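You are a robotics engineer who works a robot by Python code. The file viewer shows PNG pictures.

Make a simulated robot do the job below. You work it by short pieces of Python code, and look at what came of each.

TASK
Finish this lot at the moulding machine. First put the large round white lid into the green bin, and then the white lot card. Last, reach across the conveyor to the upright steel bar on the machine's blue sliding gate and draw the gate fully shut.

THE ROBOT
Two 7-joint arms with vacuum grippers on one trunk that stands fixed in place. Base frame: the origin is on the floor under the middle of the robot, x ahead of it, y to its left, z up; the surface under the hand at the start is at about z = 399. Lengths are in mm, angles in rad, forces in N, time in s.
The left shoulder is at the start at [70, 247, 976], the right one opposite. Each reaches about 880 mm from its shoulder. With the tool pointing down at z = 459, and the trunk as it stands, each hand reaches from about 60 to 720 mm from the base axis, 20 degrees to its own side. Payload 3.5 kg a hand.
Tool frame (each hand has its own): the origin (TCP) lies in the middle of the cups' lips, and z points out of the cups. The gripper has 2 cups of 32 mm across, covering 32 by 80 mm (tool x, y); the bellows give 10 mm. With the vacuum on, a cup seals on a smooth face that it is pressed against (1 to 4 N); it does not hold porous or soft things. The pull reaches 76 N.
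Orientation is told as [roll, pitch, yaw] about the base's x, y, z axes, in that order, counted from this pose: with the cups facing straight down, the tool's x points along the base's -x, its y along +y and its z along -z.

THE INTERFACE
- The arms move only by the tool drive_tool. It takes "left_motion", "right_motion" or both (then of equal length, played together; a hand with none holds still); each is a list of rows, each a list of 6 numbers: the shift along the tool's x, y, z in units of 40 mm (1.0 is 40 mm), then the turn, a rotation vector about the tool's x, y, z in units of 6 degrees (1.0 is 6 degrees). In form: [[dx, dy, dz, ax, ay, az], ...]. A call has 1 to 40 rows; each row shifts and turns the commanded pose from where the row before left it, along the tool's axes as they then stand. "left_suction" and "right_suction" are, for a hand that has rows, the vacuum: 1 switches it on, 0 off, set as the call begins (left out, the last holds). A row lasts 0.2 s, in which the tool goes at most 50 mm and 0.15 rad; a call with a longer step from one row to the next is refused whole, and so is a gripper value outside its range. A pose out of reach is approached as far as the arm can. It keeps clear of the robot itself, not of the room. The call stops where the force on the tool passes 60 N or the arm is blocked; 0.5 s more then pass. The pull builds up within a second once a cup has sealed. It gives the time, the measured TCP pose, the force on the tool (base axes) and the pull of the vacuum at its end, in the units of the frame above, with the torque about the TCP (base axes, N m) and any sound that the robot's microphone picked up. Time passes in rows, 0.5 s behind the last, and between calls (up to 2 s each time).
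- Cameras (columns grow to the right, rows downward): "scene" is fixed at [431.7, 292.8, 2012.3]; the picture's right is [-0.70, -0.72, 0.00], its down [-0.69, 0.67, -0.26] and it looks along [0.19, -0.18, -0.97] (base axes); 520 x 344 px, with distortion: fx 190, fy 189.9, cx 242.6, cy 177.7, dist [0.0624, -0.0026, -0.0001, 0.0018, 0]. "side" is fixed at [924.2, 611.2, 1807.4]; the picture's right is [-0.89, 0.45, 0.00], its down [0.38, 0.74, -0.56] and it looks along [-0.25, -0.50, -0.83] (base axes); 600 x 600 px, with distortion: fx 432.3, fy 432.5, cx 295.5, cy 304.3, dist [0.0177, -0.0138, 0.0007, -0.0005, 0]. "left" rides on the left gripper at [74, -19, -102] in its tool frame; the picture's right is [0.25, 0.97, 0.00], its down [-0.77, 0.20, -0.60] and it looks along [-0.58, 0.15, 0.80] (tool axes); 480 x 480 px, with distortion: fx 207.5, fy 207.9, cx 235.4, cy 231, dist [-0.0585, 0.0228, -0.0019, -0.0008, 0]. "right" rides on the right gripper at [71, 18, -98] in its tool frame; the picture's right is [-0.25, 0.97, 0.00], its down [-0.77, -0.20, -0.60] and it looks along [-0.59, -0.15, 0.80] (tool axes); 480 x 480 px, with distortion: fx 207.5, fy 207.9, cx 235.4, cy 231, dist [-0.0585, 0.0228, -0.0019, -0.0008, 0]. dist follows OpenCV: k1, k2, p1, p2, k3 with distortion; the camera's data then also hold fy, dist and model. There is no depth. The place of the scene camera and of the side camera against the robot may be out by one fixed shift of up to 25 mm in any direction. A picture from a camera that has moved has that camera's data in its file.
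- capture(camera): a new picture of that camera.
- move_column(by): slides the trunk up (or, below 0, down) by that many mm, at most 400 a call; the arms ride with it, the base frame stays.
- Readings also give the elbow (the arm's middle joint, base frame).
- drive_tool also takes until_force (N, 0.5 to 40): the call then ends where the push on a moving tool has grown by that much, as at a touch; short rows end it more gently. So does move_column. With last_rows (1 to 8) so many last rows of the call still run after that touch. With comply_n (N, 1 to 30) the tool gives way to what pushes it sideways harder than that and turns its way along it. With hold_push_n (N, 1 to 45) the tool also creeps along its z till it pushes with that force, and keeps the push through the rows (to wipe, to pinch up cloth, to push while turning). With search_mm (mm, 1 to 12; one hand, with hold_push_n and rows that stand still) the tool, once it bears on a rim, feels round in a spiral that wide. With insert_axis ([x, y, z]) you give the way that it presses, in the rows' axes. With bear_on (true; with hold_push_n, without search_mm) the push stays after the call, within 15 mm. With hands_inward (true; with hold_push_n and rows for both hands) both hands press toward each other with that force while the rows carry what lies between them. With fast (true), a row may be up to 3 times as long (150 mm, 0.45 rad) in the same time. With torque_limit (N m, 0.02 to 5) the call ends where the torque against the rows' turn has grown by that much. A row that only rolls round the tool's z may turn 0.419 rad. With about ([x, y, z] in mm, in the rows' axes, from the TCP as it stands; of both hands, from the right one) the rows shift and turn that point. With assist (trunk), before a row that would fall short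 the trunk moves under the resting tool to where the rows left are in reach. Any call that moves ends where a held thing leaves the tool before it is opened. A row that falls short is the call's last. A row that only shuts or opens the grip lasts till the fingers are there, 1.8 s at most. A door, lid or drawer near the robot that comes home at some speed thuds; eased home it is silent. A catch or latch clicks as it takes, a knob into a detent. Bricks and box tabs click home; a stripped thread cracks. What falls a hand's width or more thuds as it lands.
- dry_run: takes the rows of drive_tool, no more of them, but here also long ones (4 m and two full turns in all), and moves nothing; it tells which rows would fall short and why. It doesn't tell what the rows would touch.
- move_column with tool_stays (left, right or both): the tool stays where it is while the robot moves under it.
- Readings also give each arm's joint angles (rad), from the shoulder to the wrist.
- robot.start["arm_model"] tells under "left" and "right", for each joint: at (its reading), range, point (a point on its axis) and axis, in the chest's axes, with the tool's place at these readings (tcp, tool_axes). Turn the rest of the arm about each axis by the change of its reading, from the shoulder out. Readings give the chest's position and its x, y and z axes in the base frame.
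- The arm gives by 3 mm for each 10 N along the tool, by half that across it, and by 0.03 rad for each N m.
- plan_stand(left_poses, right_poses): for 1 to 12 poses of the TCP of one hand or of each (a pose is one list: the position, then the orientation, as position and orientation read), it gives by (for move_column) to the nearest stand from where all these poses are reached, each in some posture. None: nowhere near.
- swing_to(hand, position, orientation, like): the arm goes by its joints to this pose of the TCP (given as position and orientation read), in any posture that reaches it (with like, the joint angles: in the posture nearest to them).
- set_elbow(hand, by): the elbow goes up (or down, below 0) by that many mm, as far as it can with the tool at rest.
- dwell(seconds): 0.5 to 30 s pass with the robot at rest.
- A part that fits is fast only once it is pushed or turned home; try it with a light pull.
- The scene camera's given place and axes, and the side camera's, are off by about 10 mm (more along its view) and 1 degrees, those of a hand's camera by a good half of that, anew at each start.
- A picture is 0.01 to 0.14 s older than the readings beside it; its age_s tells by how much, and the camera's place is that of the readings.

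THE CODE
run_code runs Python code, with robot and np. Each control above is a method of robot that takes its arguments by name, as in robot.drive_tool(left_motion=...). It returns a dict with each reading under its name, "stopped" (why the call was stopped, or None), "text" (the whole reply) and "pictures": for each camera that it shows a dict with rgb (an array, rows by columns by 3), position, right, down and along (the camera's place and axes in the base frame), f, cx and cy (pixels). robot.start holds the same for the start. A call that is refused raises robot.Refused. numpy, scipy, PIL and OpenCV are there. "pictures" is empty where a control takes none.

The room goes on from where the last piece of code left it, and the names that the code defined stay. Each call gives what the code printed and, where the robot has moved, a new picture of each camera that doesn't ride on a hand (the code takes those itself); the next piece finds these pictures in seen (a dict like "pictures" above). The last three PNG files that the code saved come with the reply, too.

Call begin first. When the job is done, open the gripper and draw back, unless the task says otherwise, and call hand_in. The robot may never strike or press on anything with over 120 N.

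Request:
begin()

```text
The code runs in /workdir/runs/start0.
time_s: 0.0
left_position: [441.7, 454.8, 1153.1]
left_orientation: [-0.001, 0.002, -0.001]
left_contact_force: [1.0, 0.2, -0.5]
left_moment: [0.01, 0.01, -0.01]
left_pull: 0.0
left_joint angles: [2.96, 0.115, -0.628, 1.374, -0.675, -1.548, 0.038]
left_elbow: [159.1, 304.6, 1315.5]
right_position: [457.3, 8.0, 1183.2]
right_orientation: [-0.001, 0.001, 0.0]
right_contact_force: [0.0, -0.2, 0.2]
right_moment: [0.05, -0.02, 0.01]
right_pull: 0.1
right_joint angles: [2.896, -0.264, 0.555, 1.098, 0.616, -1.723, -0.007]
right_elbow: [177.1, -136.7, 1300.8]
trunk travel left (down, up): [-472.0, 368.0]
chest position: [-0.5, 0.7, 976.4]
chest axes: [[1.0, 0.0, -0.0001], [0.0, 1.0, -0.0002], [0.0001, 0.0002, 1.0]]
at 0 s; pictures: scene, side
```

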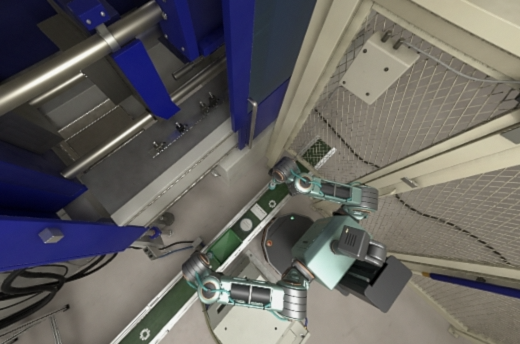

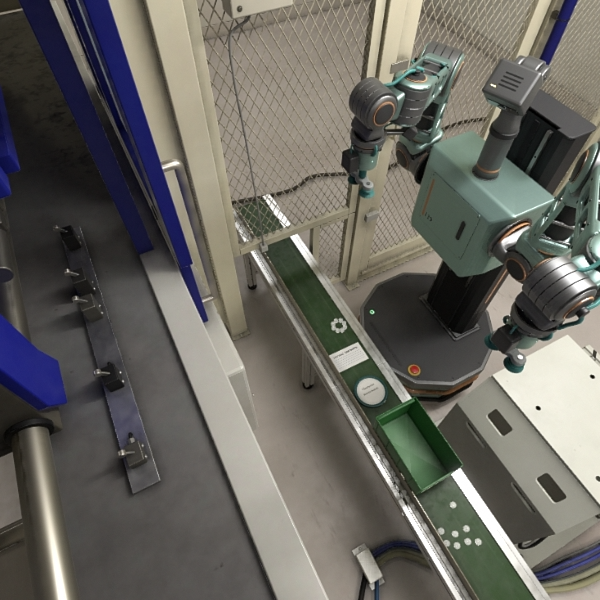

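```python
from PIL import Image
import cv2, json
print(robot.start.keys())
print(robot.start['arm_model'])
def save(p,name,scale=1,box=None):
    im=Image.fromarray(p['rgb'])
    if box: im=im.crop(box)
    if scale!=1: im=im.resize((int(im.width*scale),int(im.height*scale)),Image.LANCZOS)
    im.save(name)
l=robot.capture(camera='left'); r=robot.capture(camera='right')
print(l.keys()); print({k:v for k,v in l['pictures']['left'].items() if k!='rgb'})
L0=l['pictures']['left'];R0=r['pictures']['right']
save(L0,'l.png',2);save(R0,'r.png',2)
S0=robot.start['pictures']['side'];C0=robot.start['pictures']['scene']
save(S0,'s.png',3,(230,250,530,600))
```

```text
dict_keys(['stopped', 'text', 'time_s', 'left_position', 'left_orientation', 'left_contact_force', 'left_moment', 'left_pull', 'left_joint angles', 'left_elbow', 'right_position', 'right_orientation', 'right_contact_force', 'right_moment', 'right_pull', 'right_joint angles', 'right_elbow', 'trunk travel left (down, up)', 'chest position', 'chest axes', 'pictures', 'arm_model'])
{'left': {'at': [2.96008, 0.11606, -0.62797, 1.37357, -0.67632, -1.54846, 0.03927], 'range': [[-1.15192, 2.96706], [-0.40143, 2.56563], [-2.56563, 2.56563], [0.03491, 2.51327], [-1.46608, 1.46608], [-2.00713, 2.00713], [-3.00197, 3.00197]], 'point': [[69.9, 174.0, 0.1], [69.9, 246.5, 0.1], [89.1, 258.9, 104.8], [158.3, 306.0, 342.5], [364.8, 458.3, 369.2], [442.4, 455.2, 367.5], [442.4, 455.2, 312.5]], 'axis': [[0.0, -1.0, -0.0002], [-0.9836, 0.0, 0.1805], [-0.1793, -0.1156, -0.977], [-0.5947, 0.8038, 0.014], [0.0222, -0.001, 0.9998], [-0.0391, -0.9992, -0.0002], [-0.0001, -0.0002, 1.0]], 'slides': [False, False, False, False, False, False, False], 'tcp': [442.4, 455.3, 177.5], 'tool_axes': [[-1.0, 0.0, -0.0001], [0.0, 1.0, 0.0002], [0.0001, 0.0002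, -1.0]]}, 'right': {'at': [2.8955, -0.26337, 0.55536, 1.09816, 0.6154, -1.72281, -0.00646], 'range': [[-1.15192, 2.96706], [-0.40143, 2.56563], [-2.56563, 2.56563], [0.03491, 2.51327], [-1.46608, 1.46608], [-2.00713, 2.00713], [-3.00197, 3.00197]], 'point': [[69.9, -174.4, 0.1], [69.9, -246.9, 0.0], [95.1, -219.0, 100.4], [178.5, -138.1, 324.0], [381.5, 8.2, 386.4], [458.3, 7.7, 398.1], [458.2, 7.8, 343.1]], 'axis': [[0.0, -1.0, -0.0002], [0.9699, 0.0, -0.2435], [0.2351, 0.2601, 0.9365], [-0.5652, 0.8205, -0.086], [0.1506, 0.0002, -0.9886], [-0.0067, -1.0, -0.0012], [-0.0008, 0.0012, -1.0]], 'slides': [False, False, False, False, False, False, False], 'tcp': [458.1, 7.9, 208.1], 'tool_axes': [[-1.0, 0.0002, 0.0008], [0.0002, 1.0, 0.0012], [-0.0008, 0.0012, -1.0]]}}
dict_keys(['stopped', 'text', 'taken', 'pictures'])
{'position': array([ 369. ,  437.2, 1256.1]), 'right': array([-2.526e-01,  9.676e-01, -5.000e-04]), 'down': array([0.7713, 0.2017, 0.6036]), 'along': array([ 0.5841,  0.1521, -0.7973]), 'f': 207.5, 'cx': 235.4, 'cy': 231.0, 'fy': 207.9, 'dist': array([-0.0585,  0.0228, -0.0019, -0.0008,  0.    ]), 'model': 'radial', 'age_s': 0.023}
at 0 s; pictures: l.png, r.png, s.png
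```

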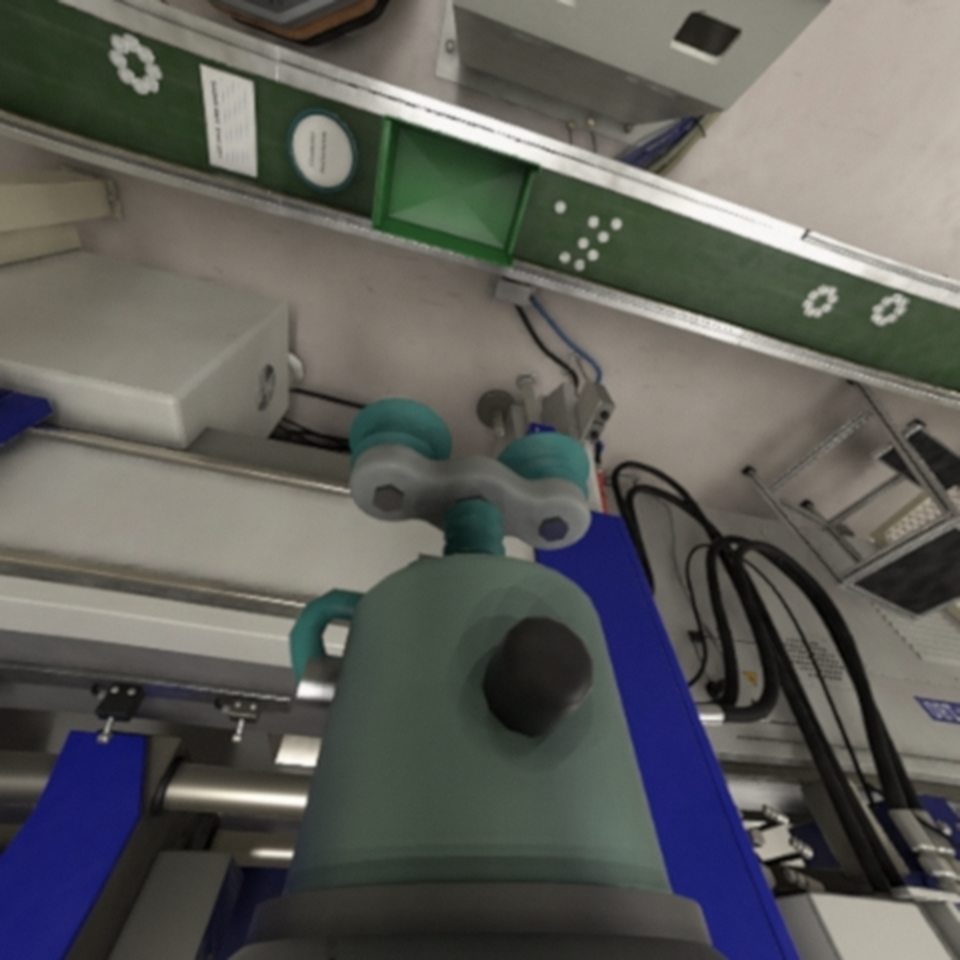

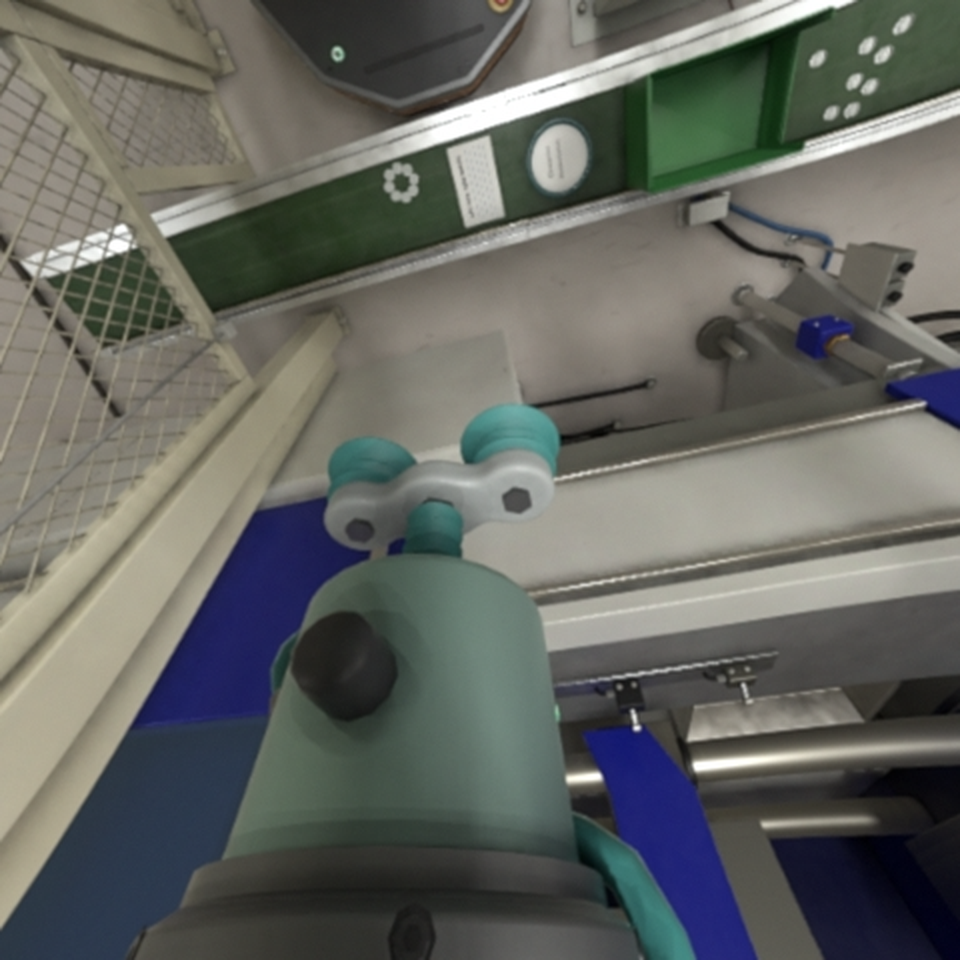

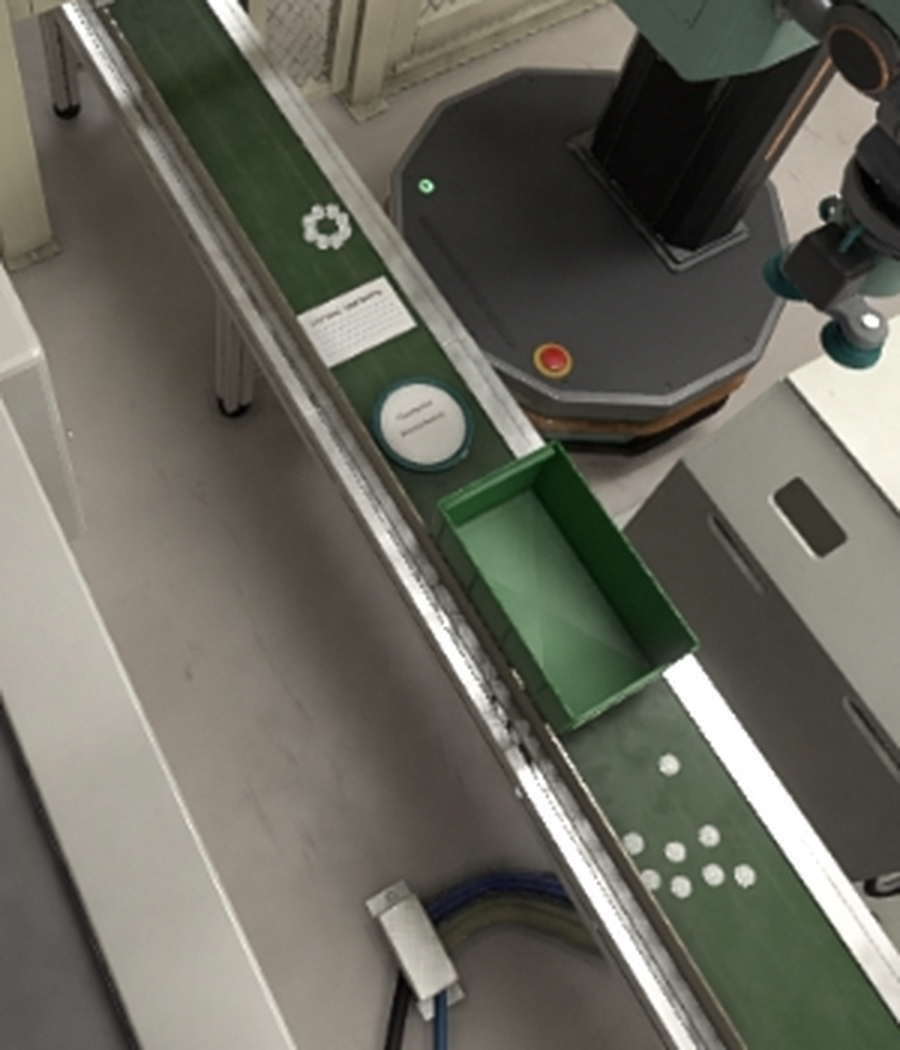

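```python
from scipy.spatial.transform import Rotation as Rot
def Kof(p): return np.array([[p['f'],0,p['cx']],[0,p.get('fy',p['f']),p['cy']],[0,0,1.]])
def ray(p,u,v):
    n=cv2.undistortPointsIter(np.array([[[u,v]]],float),Kof(p),np.array(p['dist'],float),None,None,(3,100,1e-9))[0,0]
    d=n[0]*np.array(p['right'])+n[1]*np.array(p['down'])+np.array(p['along'])
    return np.array(p['position'],float),d/np.linalg.norm(d)
def onz(p,u,v,z):
    o,d=ray(p,u,v); return o+d*(z-o[2])/d[2]
def onplane(p,u,v,ax,c):
    o,d=ray(p,u,v); return o+d*(c-o[ax])/d[ax]
def proj(p,X):
    X=np.atleast_2d(np.array(X,float))-np.array(p['position'])
    M=np.array([p['right'],p['down'],p['along']])
    return cv2.projectPoints((X@M.T),np.zeros(3),np.zeros(3),Kof(p),np.array(p['dist'],float))[0][:,0]
def tri(*obs):
    A=np.zeros((3,3));b=np.zeros(3);rs=[]
    for p,u,v in obs:
        o,d=ray(p,u,v);P=np.eye(3)-np.outer(d,d);A+=P;b+=P@o;rs.append((o,d))
    X=np.linalg.solve(A,b)
    return X.round(1),[round(float(np.linalg.norm(np.cross(X-o,d))),1) for o,d in rs]
print('lid',tri((L0,322/2,151/2),(R0,559/2,157/2),(S0,230+423/3,250+424/3)))
print('lid',tri((L0,322/2,151/2),(R0,559/2,157/2)))
print('card',tri((L0,229/2,121/2),(R0,476/2,182/2),(S0,230+357/3,250+322/3)))
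print('ring',tri((L0,135/2,63/2),(R0,401/2,182/2),(S0,230+326/3,250+227/3)))
save(C0,'c.png',3)
save(S0,'s.png',3,(60,0,360,400))
save(C0,'c2.png',6,(170,0,330,200))
```

```text
lid (array([424.7, 188.4, 374.4]), [4.4, 10.0, 13.7])
lid (array([430.2, 182.2, 360.1]), [0.6, 0.6])
card (array([423.4,  35.6, 373.8]), [3.8, 11.6, 15.3])
ring (array([388.8, -97.2, 378.6]), [3.0, 11.3, 14.1])
at 0 s; pictures: c.png, s.png, c2.png
```

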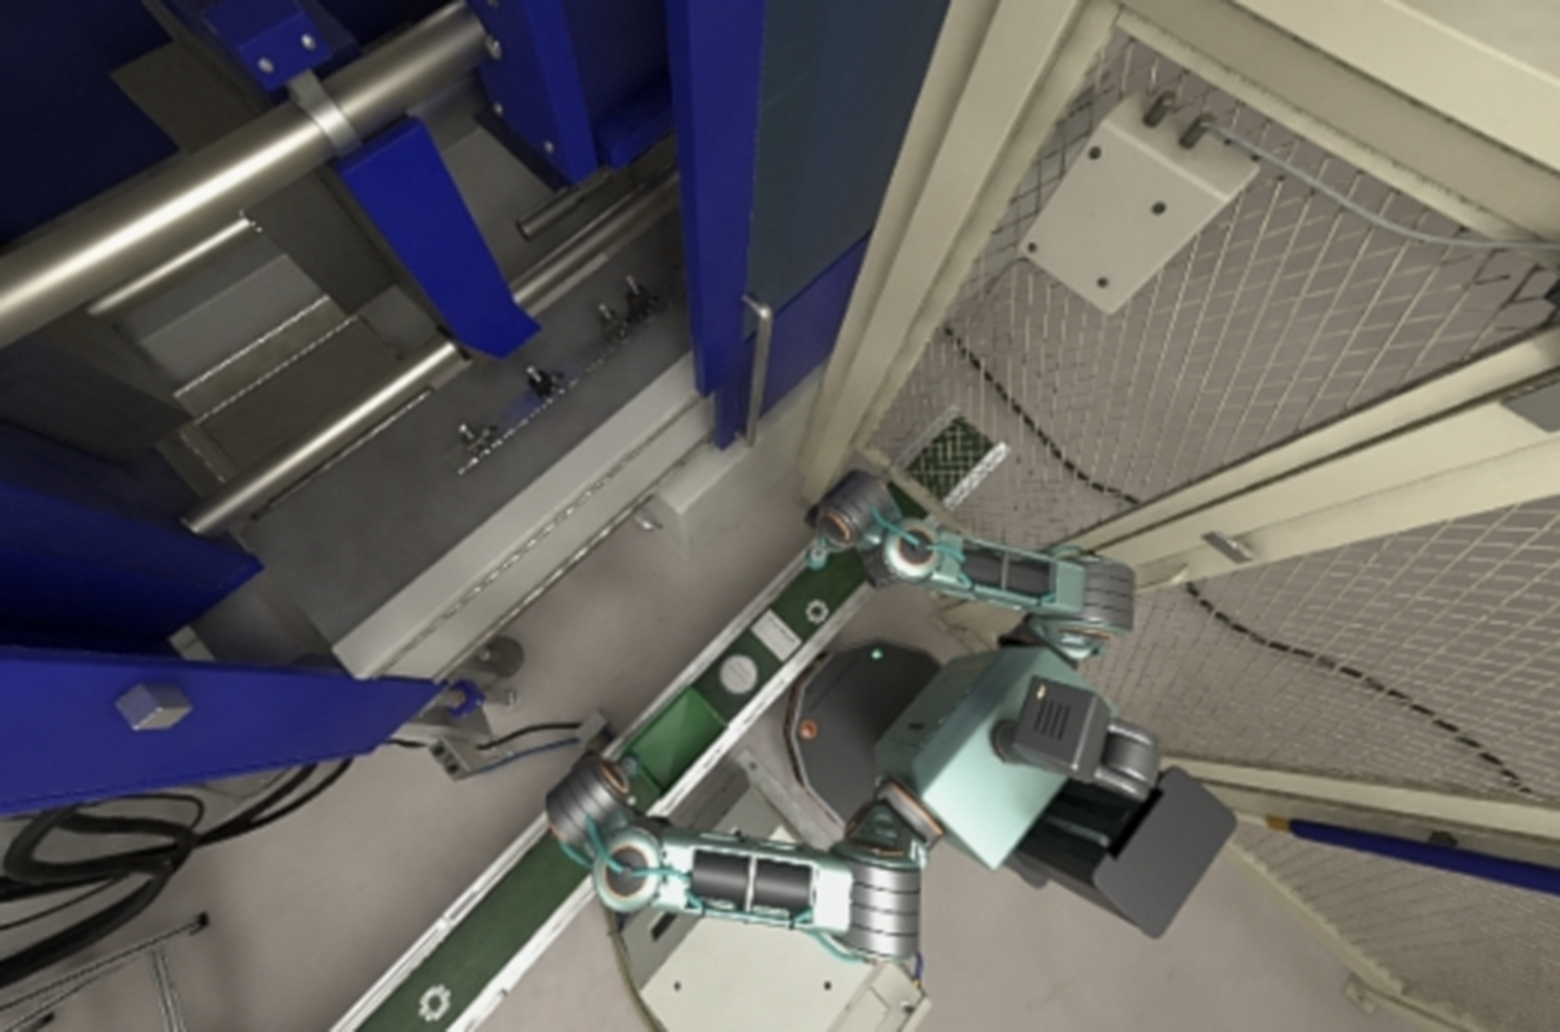

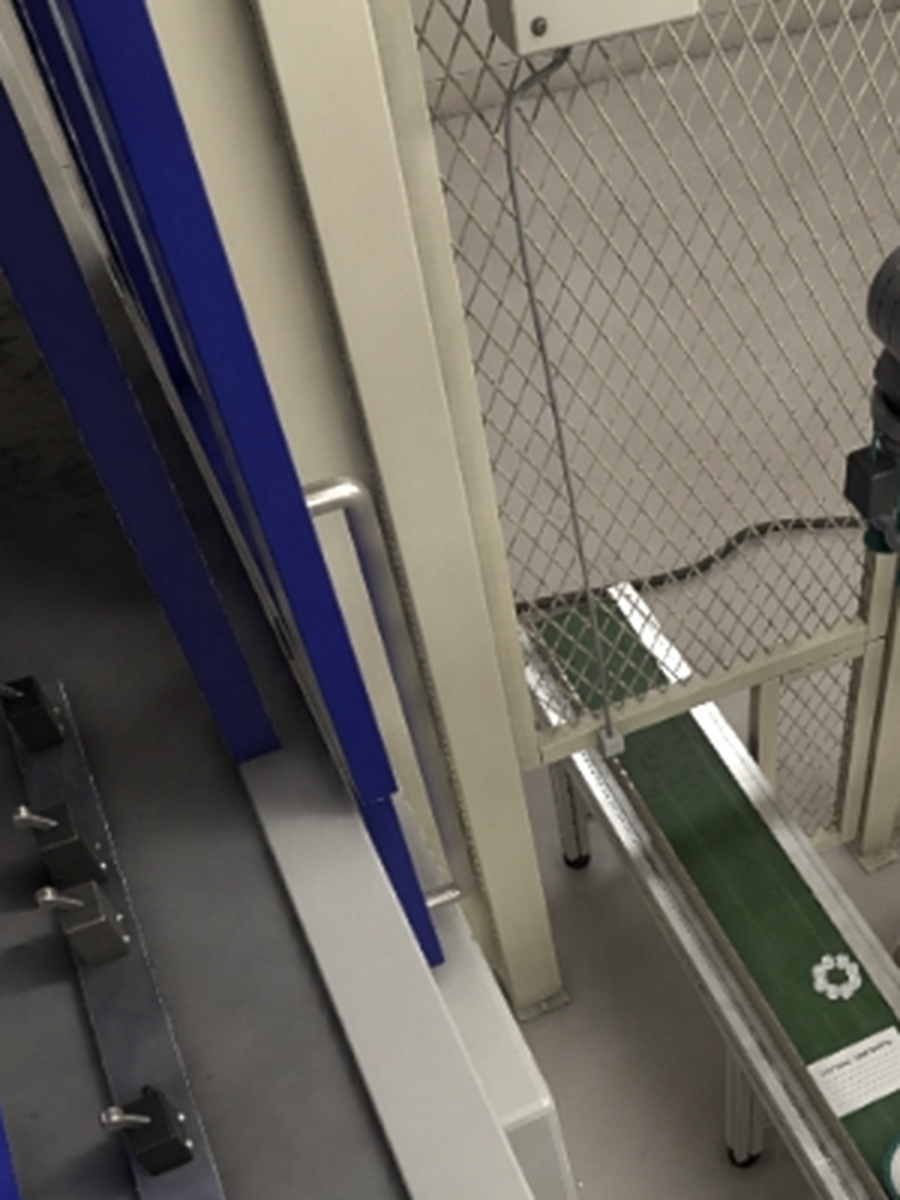

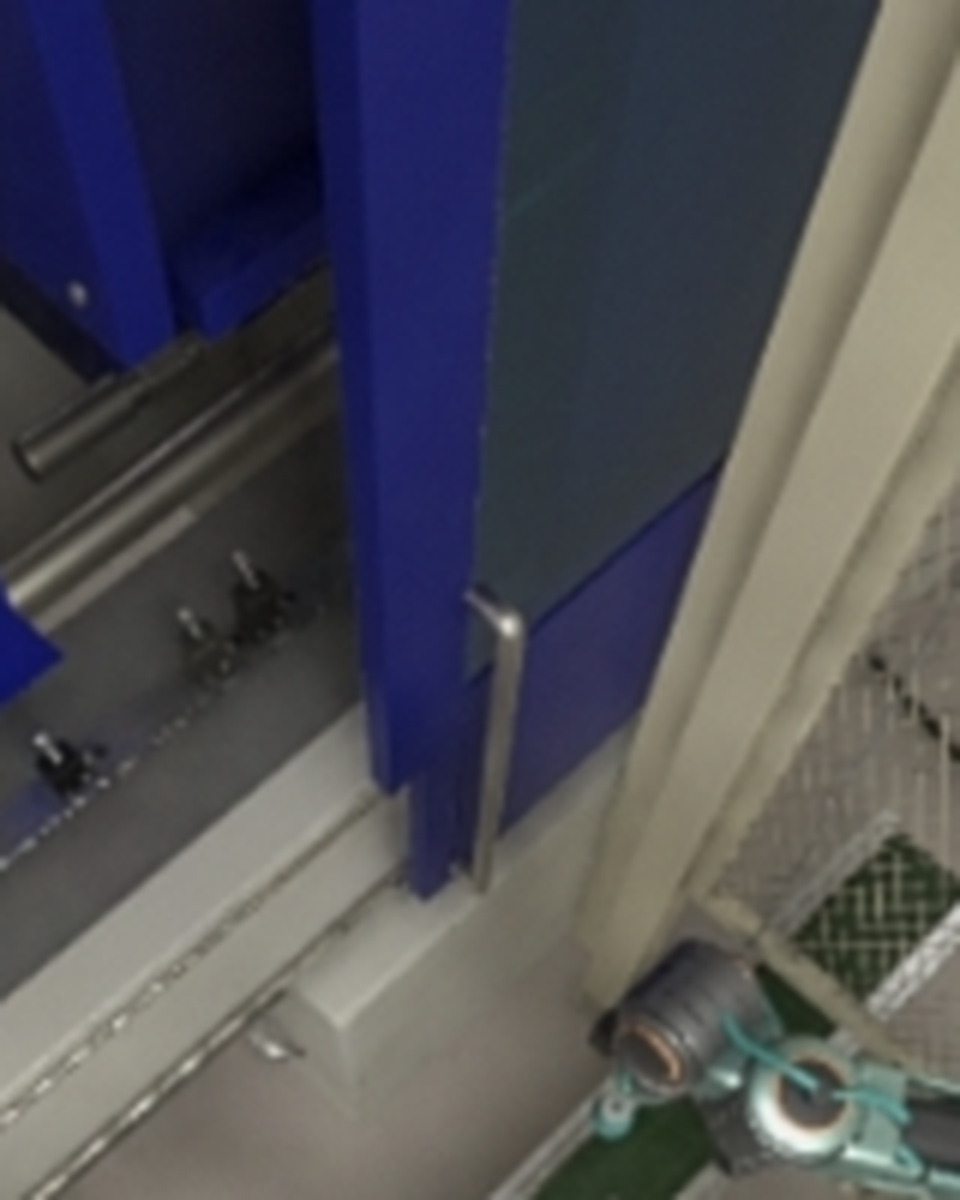

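```python
print('bar top',tri((C0,255,104.2),(S0,60+355/3,492/3)))
print('bar bot',tri((C0,250,148),(S0,60+460/3,893/3)))
print('lid',tri((C0,738/3,674/3),(S0,230+423/3,250+424/3)))
print('gate edge bot',tri((C0,170+428/6,897/6),(S0,60+441/3,965/3)))
print('gate edge low',tri((C0,170+392/6,793/6),(S0,60+395/3,795/3)))
print('jamb', onplane(C0,440/3,683/3,0,850),onplane(L0,595/2,512/2,0,850))
# bin corners
for nm,a,b,c in [('near-right',(385,117),(646,77),(555,445)),('near-left',(537,167),(832,10),(698,645)),('far-left',(512,266),(805,147),(570,728)),('far-right',(372,226),(648,192),(438,503))]:
    print(nm,tri((L0,a[0]/2,a[1]/2),(R0,b[0]/2,b[1]/2),(S0,230+c[0]/3,250+c[1]/3)),tri((L0,a[0]/2,a[1]/2),(R0,b[0]/2,b[1]/2)))
print(robot.start['text'])
```

```text
bar top (array([ 801.7, -147.3, 1232.6]), [4.2, 4.2])
bar bot (array([ 801.5, -140.2,  760.2]), [10.7, 10.7])
lid (array([444.7, 240.2, 479.9]), [14.0, 14.0])
gate edge bot (array([846.2, -97.2, 723.1]), [8.3, 8.3])
gate edge low (array([ 846. ,  -51.8, 1035.5]), [6.5, 6.5])
jamb [850.         706.92007634 788.90047132] [850.         811.62346483 676.94973527]
near-right (array([353.9, 305.8, 484.5]), [3.7, 11.7, 14.8]) (array([359.2, 302.1, 468.1]), [2.0, 2.0])
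near-left (array([355.1, 539.8, 492.4]), [3.8, 10.5, 13.9]) (array([360.3, 541. , 476.3]), [1.7, 1.7])
far-left (array([503.1, 546.6, 482.9]), [2.4, 7.1, 8.8]) (array([508.5, 548.4, 470. ]), [0.7, 0.7])
far-right (array([500.1, 304.6, 490.5]), [2.9, 11.0, 12.8]) (array([507.8, 301.6, 472.3]), [1.6, 1.6])
time_s: 0.0
left_position: [441.7, 454.8, 1153.1]
left_orientation: [-0.001, 0.002, -0.001]
left_contact_force: [1.0, 0.2, -0.5]
left_moment: [0.01, 0.01, -0.01]
left_pull: 0.0
left_joint angles: [2.96, 0.115, -0.628, 1.374, -0.675, -1.548, 0.038]
left_elbow: [159.1, 304.6, 1315.5]
right_position: [457.3, 8.0, 1183.2]
right_orientation: [-0.001, 0.001, 0.0]
right_contact_force: [0.0, -0.2, 0.2]
right_moment: [0.05, -0.02, 0.01]
right_pull: 0.1
right_joint angles: [2.896, -0.264, 0.555, 1.098, 0.616, -1.723, -0.007]
right_elbow: [177.1, -136.7, 1300.8]
trunk travel left (down, up): [-472.0, 368.0]
chest position: [-0.5, 0.7, 976.4]
chest axes: [[1.0, 0.0, -0.0001], [0.0, 1.0, -0.0002], [0.0001, 0.0002, 1.0]]
at 0 s; pictures: none, as the robot has not moved
```

```python
R00=np.diag([-1.,1,-1])
def Rof(o): return Rot.from_euler('xyz',o).as_matrix()@R00
def Oof(R): return Rot.from_matrix(R@R00.T).as_euler('xyz')
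st=dict(robot.start)
def upd(r):
    for k,v in r.items():
        if k not in('pictures',): st[k]=v
    return r
def pose(h): return np.array(st[h+'_position'],float),Rof(st[h+'_orientation'])
def rows_between(p0,R0_,p1,R1,step=35,astep=0.1,n=None):
    rv=Rot.from_matrix(R0_.T@R1).as_rotvec()
    d=np.array(p1,float)-p0
    if n is None: n=max(1,int(np.ceil(np.linalg.norm(d)/step)),int(np.ceil(np.linalg.norm(rv)/astep)))
    rows=[];R=R0_.copy()
    for i in range(n):
        rows.append([float(x) for x in list(R.T@d/n/40)+list(rv/n/np.radians(6))])
        R=R@Rot.from_rotvec(rv/n).as_matrix()
    return rows
def path(h,wps,**kw):
    p,R=pose(h);rows=[]
    for w in wps:
        p1=np.array(w[0],float);R1=R if w[1] is None else (Rof(w[1]) if np.ndim(w[1])==1 else w[1])
        rows+=rows_between(p,R,p1,R1,**kw);p,R=p1,R1
    return rows
def brief(r,h):
    print(h,'t',r.get('time_s'),'stop',r.get('stopped'),'pos',r[h+'_position'],'ori',r[h+'_orientation'],'F',r[h+'_contact_force'],'M',r[h+'_moment'],'pull',r[h+'_pull'],'q',r[h+'_joint angles'],'elb',r[h+'_elbow'])
    for ln in r['text'].split('\n'):
        if not any(ln.startswith(k) for k in('left_','right_','time_s','trunk travel','chest')): print('   >',ln)
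def go(h,p,o=None,step=35,astep=0.1,suction=None,**kw):
    rows=path(h,[(p,o)],step=step,astep=astep)
    a={h+'_motion':rows}
    if suction is not None: a[h+'_suction']=suction
    r=upd(robot.drive_tool(**a,**kw));brief(r,h);return r
def dry(h,wps,**kw):
    r=robot.dry_run(**{h+'_motion':path(h,wps,**kw)});print(r['text']);return r
def cap(c): return robot.capture(camera=c)['pictures'][c]
AM=robot.start['arm_model']
def fk(h,q,chest=None):
    m=AM[h];T=np.eye(4);pts=[]
    for i in range(7):
        a=np.array(m['axis'][i]);a=a/np.linalg.norm(a);p=np.array(m['point'][i])
        pts.append((T@np.r_[p,1])[:3])
        Ri=Rot.from_rotvec(a*(q[i]-m['at'][i])).as_matrix()
        Ti=np.eye(4);Ti[:3,:3]=Ri;Ti[:3,3]=p-Ri@p;T=T@Ti
    pts.append((T@np.r_[m['tcp'],1])[:3])
    c=np.array(st['chest position'] if chest is None else chest)
    return np.array(pts)+c, T[:3,:3]@np.array(m['tool_axes']).T
print(fk('left',st['left_joint angles']))
print('cabinet corner',tri((S0,493,376),(C0,783/3,828/3)))
dry('left',[((430,300,750),(0,0,0)),((430,185,600),None),((430,185,410),None),((430,185,600),None),((430,35,600),None),((430,35,400),None)],step=100)
```

```text
(array([[  69.4       ,  174.7       ,  976.5       ],
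       [  69.39999884,  247.2       ,  976.5       ],
       [  88.61073725,  259.48716071, 1081.21133277],
       [ 157.83818663,  306.3268217 , 1318.95477939],
       [ 364.37337922,  458.57347429, 1345.68680129],
       [ 441.97619978,  455.56520166, 1343.95113482],
       [ 441.97795565,  455.60942991, 1288.95115263],
       [ 441.98224186,  455.81800725, 1153.95127679]]), array([[-9.99999991e-01,  1.06418749e-04,  1.31692167e-04],
       [ 1.06530949e-04,  9.99999510e-01,  1.00426610e-03],
       [-1.31585244e-04,  1.00428011e-03, -9.99999512e-01]]))
cabinet corner (array([142.8, 401.5, 616. ]), [12.3, 12.3])
every row is in reach
at 0 s; pictures: scene, side
```

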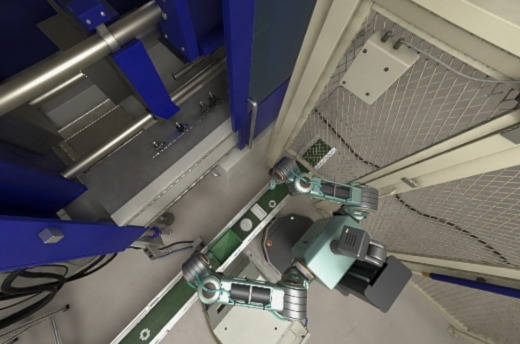

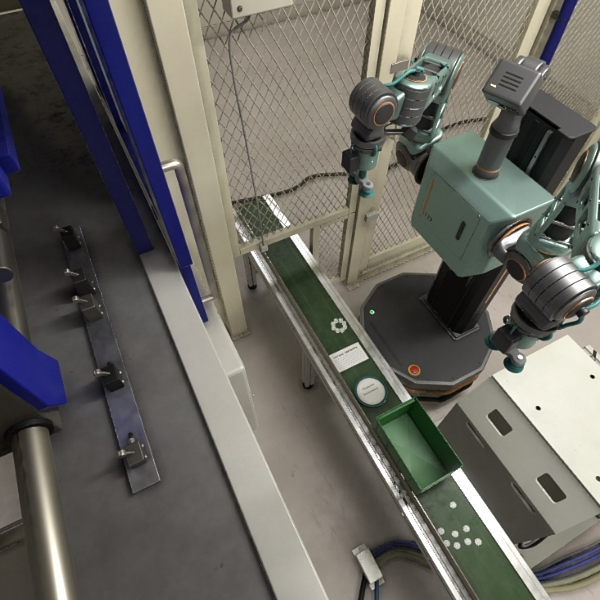

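```python
go('left',(430,330,760),(0,0,0))
L1=cap('left');save(L1,'l.png',2)
```

```text
left t 2.9 stop None pos [431.6, 328.7, 759.6] ori [-0.001, 0.003, -0.001] F [0.2, 0.0, 0.0] M [-0.02, -0.01, -0.03] pull 0.0 q [2.421, -0.208, -0.534, 2.183, -0.517, -0.326, -0.124] elb [325.9, 189.9, 1224.6]
   > left joints allow a turn about the tool's z of: [2.094, -3.142]
at 3 s; pictures: scene, side, l.png
```

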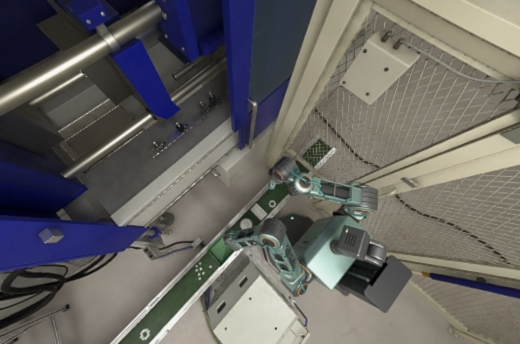

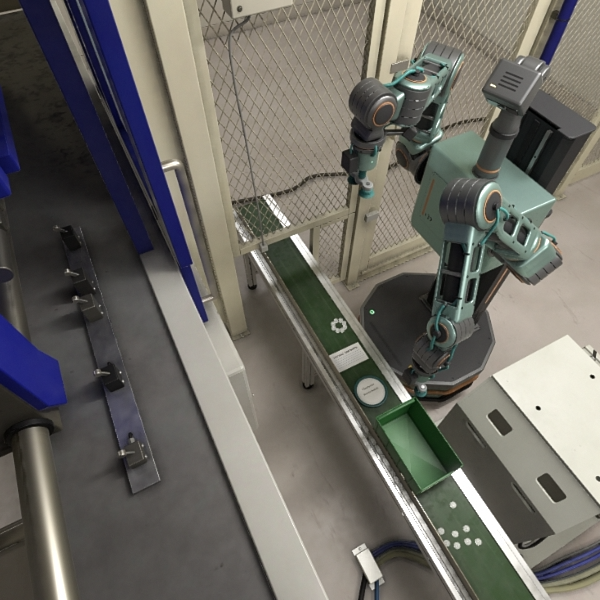

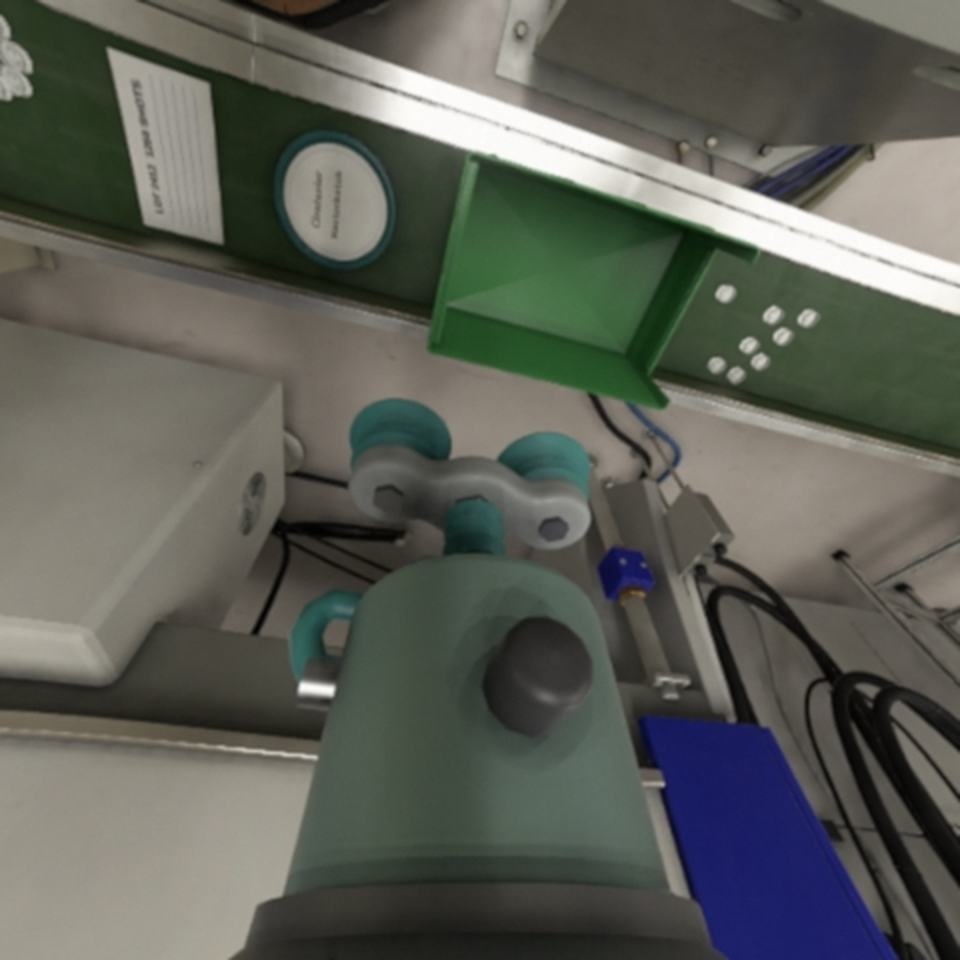

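```python
go('left',(430,230,620),(0,0,0))
L2=cap('left');save(L2,'l.png',2)
go('left',(430,60,620),(0,0,0))
L3=cap('left');save(L3,'l2.png',2)
```

```text
left t 4.4 stop None pos [429.9, 232.9, 620.3] ori [-0.001, 0.003, -0.001] F [-0.1, 0.1, 0.5] M [0.02, -0.01, 0.01] pull 0.1 q [2.133, -0.183, -0.12, 2.103, -0.199, -0.033, 0.098] elb [385.9, 184.1, 1138.6]
   > left joints allow a turn about the tool's z of: [1.92, -2.967]
left t 5.8 stop None pos [431.0, 58.9, 619.3] ori [0.007, -0.006, 0.001] F [-0.2, 0.3, 0.1] M [0.01, -0.03, -0.01] pull 0.0 q [2.089, -0.222, 0.457, 1.944, 0.302, -0.147, 0.374] elb [382.3, 154.0, 1122.5]
   > left joints allow a turn about the tool's z of: [1.047, -2.793]
at 6 s; pictures: scene, side, l.png, l2.png
```

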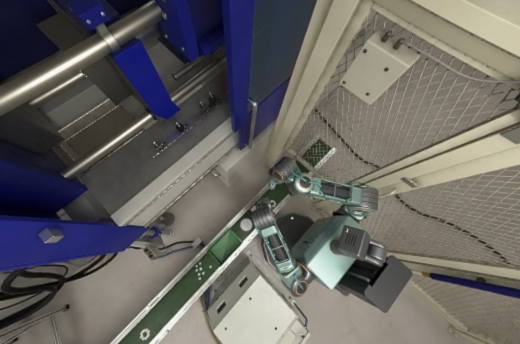

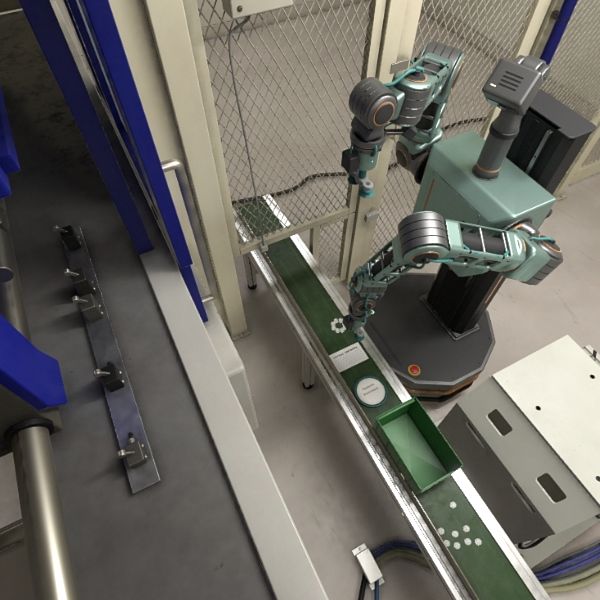

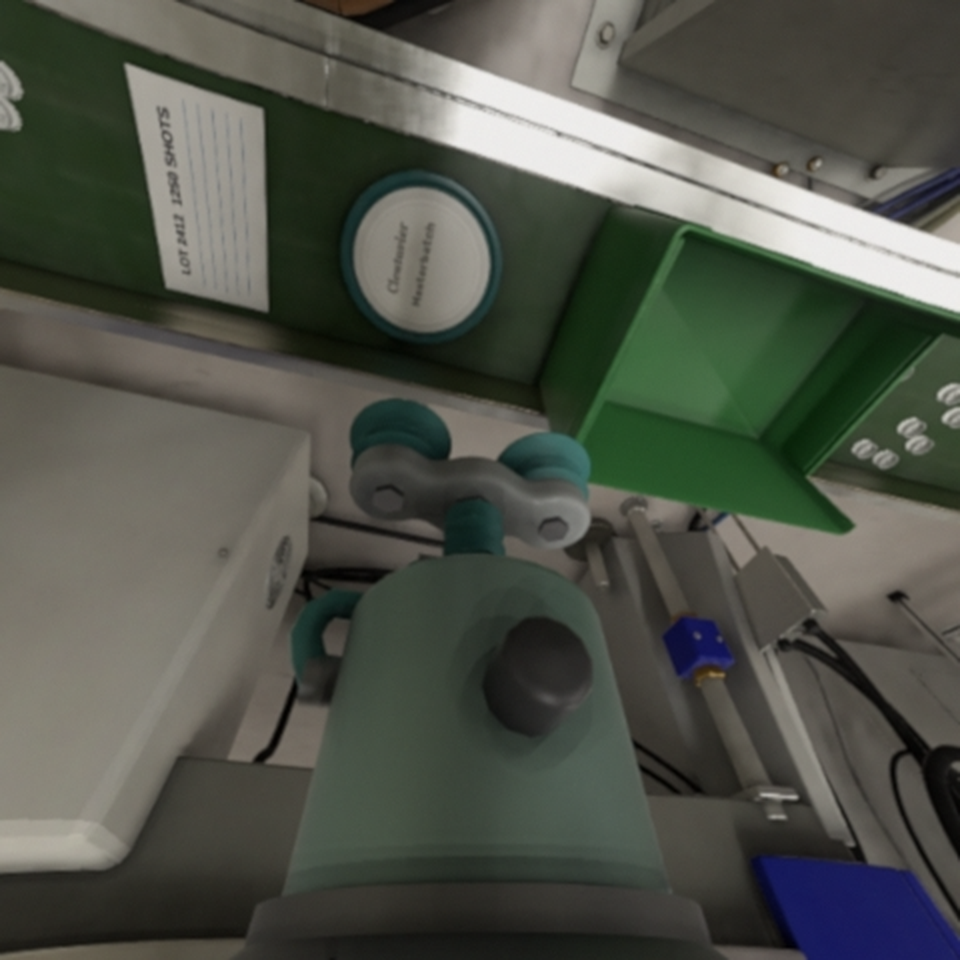

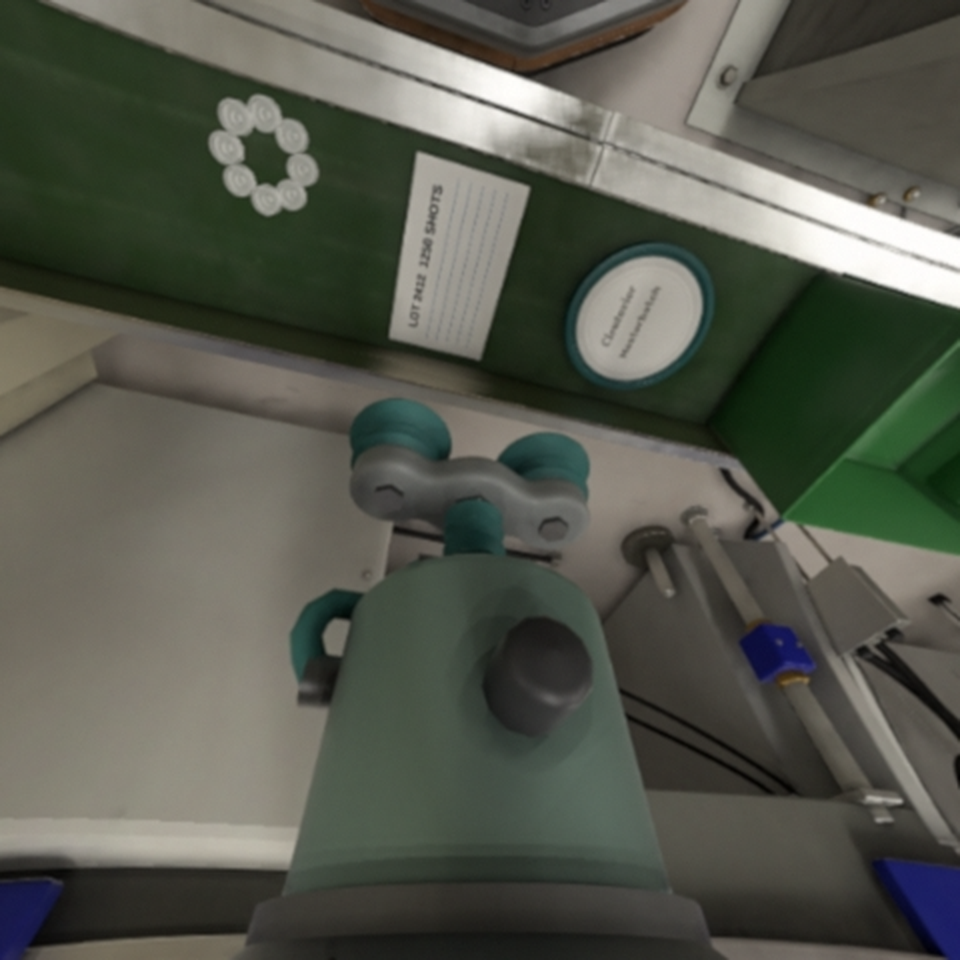

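```python
def T2(*obs): return tri(*[(p,(u+.5)/2-.5,(v+.5)/2-.5) for p,u,v in obs])
c1=[(107,47),(210,83),(223,244),(144,225)]
c2=[(125,64),(264,109),(269,312),(166,287)]
c3=[(417,152),(530,186),(481,360),(389,338)]
CC=[]
for a,b,c in zip(c1,c2,c3):
    t=T2((L1,*a),(L2,*b),(L3,*c));print(t,T2((L2,*b),(L3,*c)));CC.append(t[0])
CC=np.array(CC);print(CC.mean(0),[np.linalg.norm(CC[i]-CC[i-1]) for i in range(4)])
def white_blob(p,u,v,th=120):
    g=p['rgb'].min(2); m=(g>th).astype(np.uint8)
    m=cv2.morphologyEx(m,cv2.MORPH_CLOSE,np.ones((3,3),np.uint8))
    cs,_=cv2.findContours(m,cv2.RETR_EXTERNAL,cv2.CHAIN_APPROX_NONE)
    for c in cs:
        if cv2.pointPolygonTest(c,(float(u),float(v)),False)>=0: return c[:,0].astype(float)
def fitc(P):
    A=np.c_[2*P[:,:2],np.ones(len(P))];s=np.linalg.lstsq(A,(P[:,:2]**2).sum(1),rcond=None)[0]
    return s[:2].round(1),round(np.sqrt(s[2]+s[0]**2+s[1]**2),1)
for z in (370,380,390,400,410):
    print(z,[fitc(np.array([onz(p,a,b,z) for a,b in white_blob(p,u/2,v/2,100)])) for p,u,v in((L1,335,200),(L2,420,258),(L3,640,318))])
print('bin near right top',T2((L1,472,157),(L2,683,229),(L0,385,117)))
print('bin far right top',T2((L1,430,348),(L3,782,517),(L0,372,226)))
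print('bin far left top',T2((L1,667,406),(L2,853,529),(L0,512,266)))
print('bin near left top',T2((L1,759,253),(L0,537,167)))
print('bin floor far left',T2((L1,626,355),(L2,760,438),(L3,897,470)))
print('bin floor near left',T2((L1,685,233),(L2,866,296)))
print('bin low far left',T2((L1,648,376),(L2,808,475)))
print('bin out near right bottom',T2((L2,612,206),(L3,820,272)))
```

```text
(array([366.3,   9.1, 395.1]), [1.8, 1.5, 0.5]) (array([366.8,   9.4, 398.1]), [0.1, 0.1])
(array([365.8,  85.3, 393.5]), [1.4, 1.5, 0.2]) (array([366.2,  85. , 396.4]), [0.3, 0.3])
(array([492.1,  86.3, 397.3]), [1.3, 1.0, 0.3]) (array([492.2,  86.1, 398.6]), [0.3, 0.3])
(array([492.8,   9.6, 396.7]), [1.1, 1.1, 0.2]) (array([492. ,   9.8, 399.1]), [0.0, 0.0])
[429.25   47.575 395.65 ] [np.float64(126.51110623182456), np.float64(76.21843608996448), np.float64(126.36110952346058), np.float64(76.705540868962)]
Traceback (most recent call last):
  File "code7", line 20, in <module>
    print(z,[fitc(np.array([onz(p,a,b,z) for a,b in white_blob(p,u/2,v/2,100)])) for p,u,v in((L1,335,200),(L2,420,258),(L3,640,318))])
                                                    ~~~~~~~~~~^^^^^^^^^^^^^^^
TypeError: 'NoneType' object is not iterable
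at 6 s; pictures: none, as the robot has not moved
```

```python
for p,u,v in((L1,335,200),(L2,420,258),(L3,640,318)):
    print(p['rgb'][v//2-3:v//2+3,u//2+14].tolist(), p['rgb'].dtype)
def white_blob(p,u,v,th=120):
    g=p['rgb'].min(2); m=(g>th).astype(np.uint8)
    n,lab=cv2.connectedComponents(m)
    w=lab[int(v)-12:int(v)+12,int(u)-12:int(u)+12].ravel();k=np.bincount(w[w>0]).argmax()
    cs,_=cv2.findContours((lab==k).astype(np.uint8),cv2.RETR_EXTERNAL,cv2.CHAIN_APPROX_NONE)
    return max(cs,key=len)[:,0].astype(float)
for z in (390,400,405,410,420):
    print(z,[fitc(np.array([onz(p,a,b,z) for a,b in white_blob(p,u/2,v/2,90)])) for p,u,v in((L1,335,200),(L2,420,258),(L3,640,318))])
print('bin near right top',T2((L1,472,157),(L2,683,229),(L0,385,117)))
print('bin far right top',T2((L1,430,348),(L3,782,517),(L0,372,226)))
print('bin far left top',T2((L1,667,406),(L2,853,529),(L0,512,266)))
print('bin near left top',T2((L1,759,253),(L0,537,167)))
print('bin floor far left',T2((L1,626,355),(L2,760,438),(L3,897,470)))
print('bin floor near left',T2((L1,685,233),(L2,866,296)))
print('bin low far left',T2((L1,648,376),(L2,808,475)))
print('bin out near right bottom',T2((L2,612,206),(L3,820,272)))
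```

```text
[[154, 150, 140], [153, 149, 139], [152, 148, 138], [152, 148, 138], [151, 148, 138], [151, 149, 139]] uint8
[[147, 144, 135], [145, 142, 133], [146, 143, 133], [144, 142, 132], [143, 140, 132], [144, 140, 133]] uint8
[[170, 167, 158], [170, 166, 157], [170, 167, 158], [170, 167, 158], [172, 168, 158], [173, 169, 158]] uint8
390 [(array([429.8, 195.3]), np.float64(49.1)), (array([431. , 195.1]), np.float64(48.9)), (array([431.8, 202. ]), np.float64(49.9))]
400 [(array([428.2, 197.8]), np.float64(48.1)), (array([428.8, 195.7]), np.float64(47.4)), (array([429.5, 197.1]), np.float64(48.4))]
405 [(array([427.5, 199. ]), np.float64(47.5)), (array([427.7, 195.9]), np.float64(46.7)), (array([428.4, 194.7]), np.float64(47.6))]
410 [(array([426.7, 200.3]), np.float64(47.0)), (array([426.5, 196.2]), np.float64(45.9)), (array([427.3, 192.2]), np.float64(46.9))]
420 [(array([425.1, 202.8]), np.float64(46.0)), (array([424.3, 196.8]), np.float64(44.5)), (array([425.1, 187.4]), np.float64(45.4))]
bin near right top (array([358.1, 311.9, 517.3]), [2.9, 0.9, 2.2])
bin far right top (array([499.1, 310.8, 517.4]), [3.2, 2.1, 2.6])
bin far left top (array([497.2, 541.7, 518.1]), [1.5, 1.2, 1.9])
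bin near left top (array([358.6, 532.3, 534.5]), [0.4, 0.4])
bin floor far left (array([497.1, 540.1, 397.1]), [0.5, 1.1, 0.7])
bin floor near left (array([362.7, 545.3, 384.1]), [0.8, 0.8])
bin low far left (array([493.8, 545.5, 456.7]), [0.9, 0.9])
bin out near right bottom (array([359.3, 312.9, 398.6]), [0.6, 0.6])
at 6 s; pictures: none, as the robot has not moved
```

```python
save(S0,'s.png',8,(325,90,425,210))
save(S0,'s2.png',8,(470,280,570,390))
for yaw in (-np.pi/2,np.pi/2):
    dry('left',[((428,196,560),(0,0,yaw)),((428,196,400),None),((428,196,600),None),((428,380,600),None),((428,380,400),None),((428,480,400),None),((428,480,600),None),((429,47,600),None),((429,47,395),None)],step=100,astep=0.4)
```

```text
every row is in reach
every row is in reach
at 6 s; pictures: scene, side, s.png, s2.png
```

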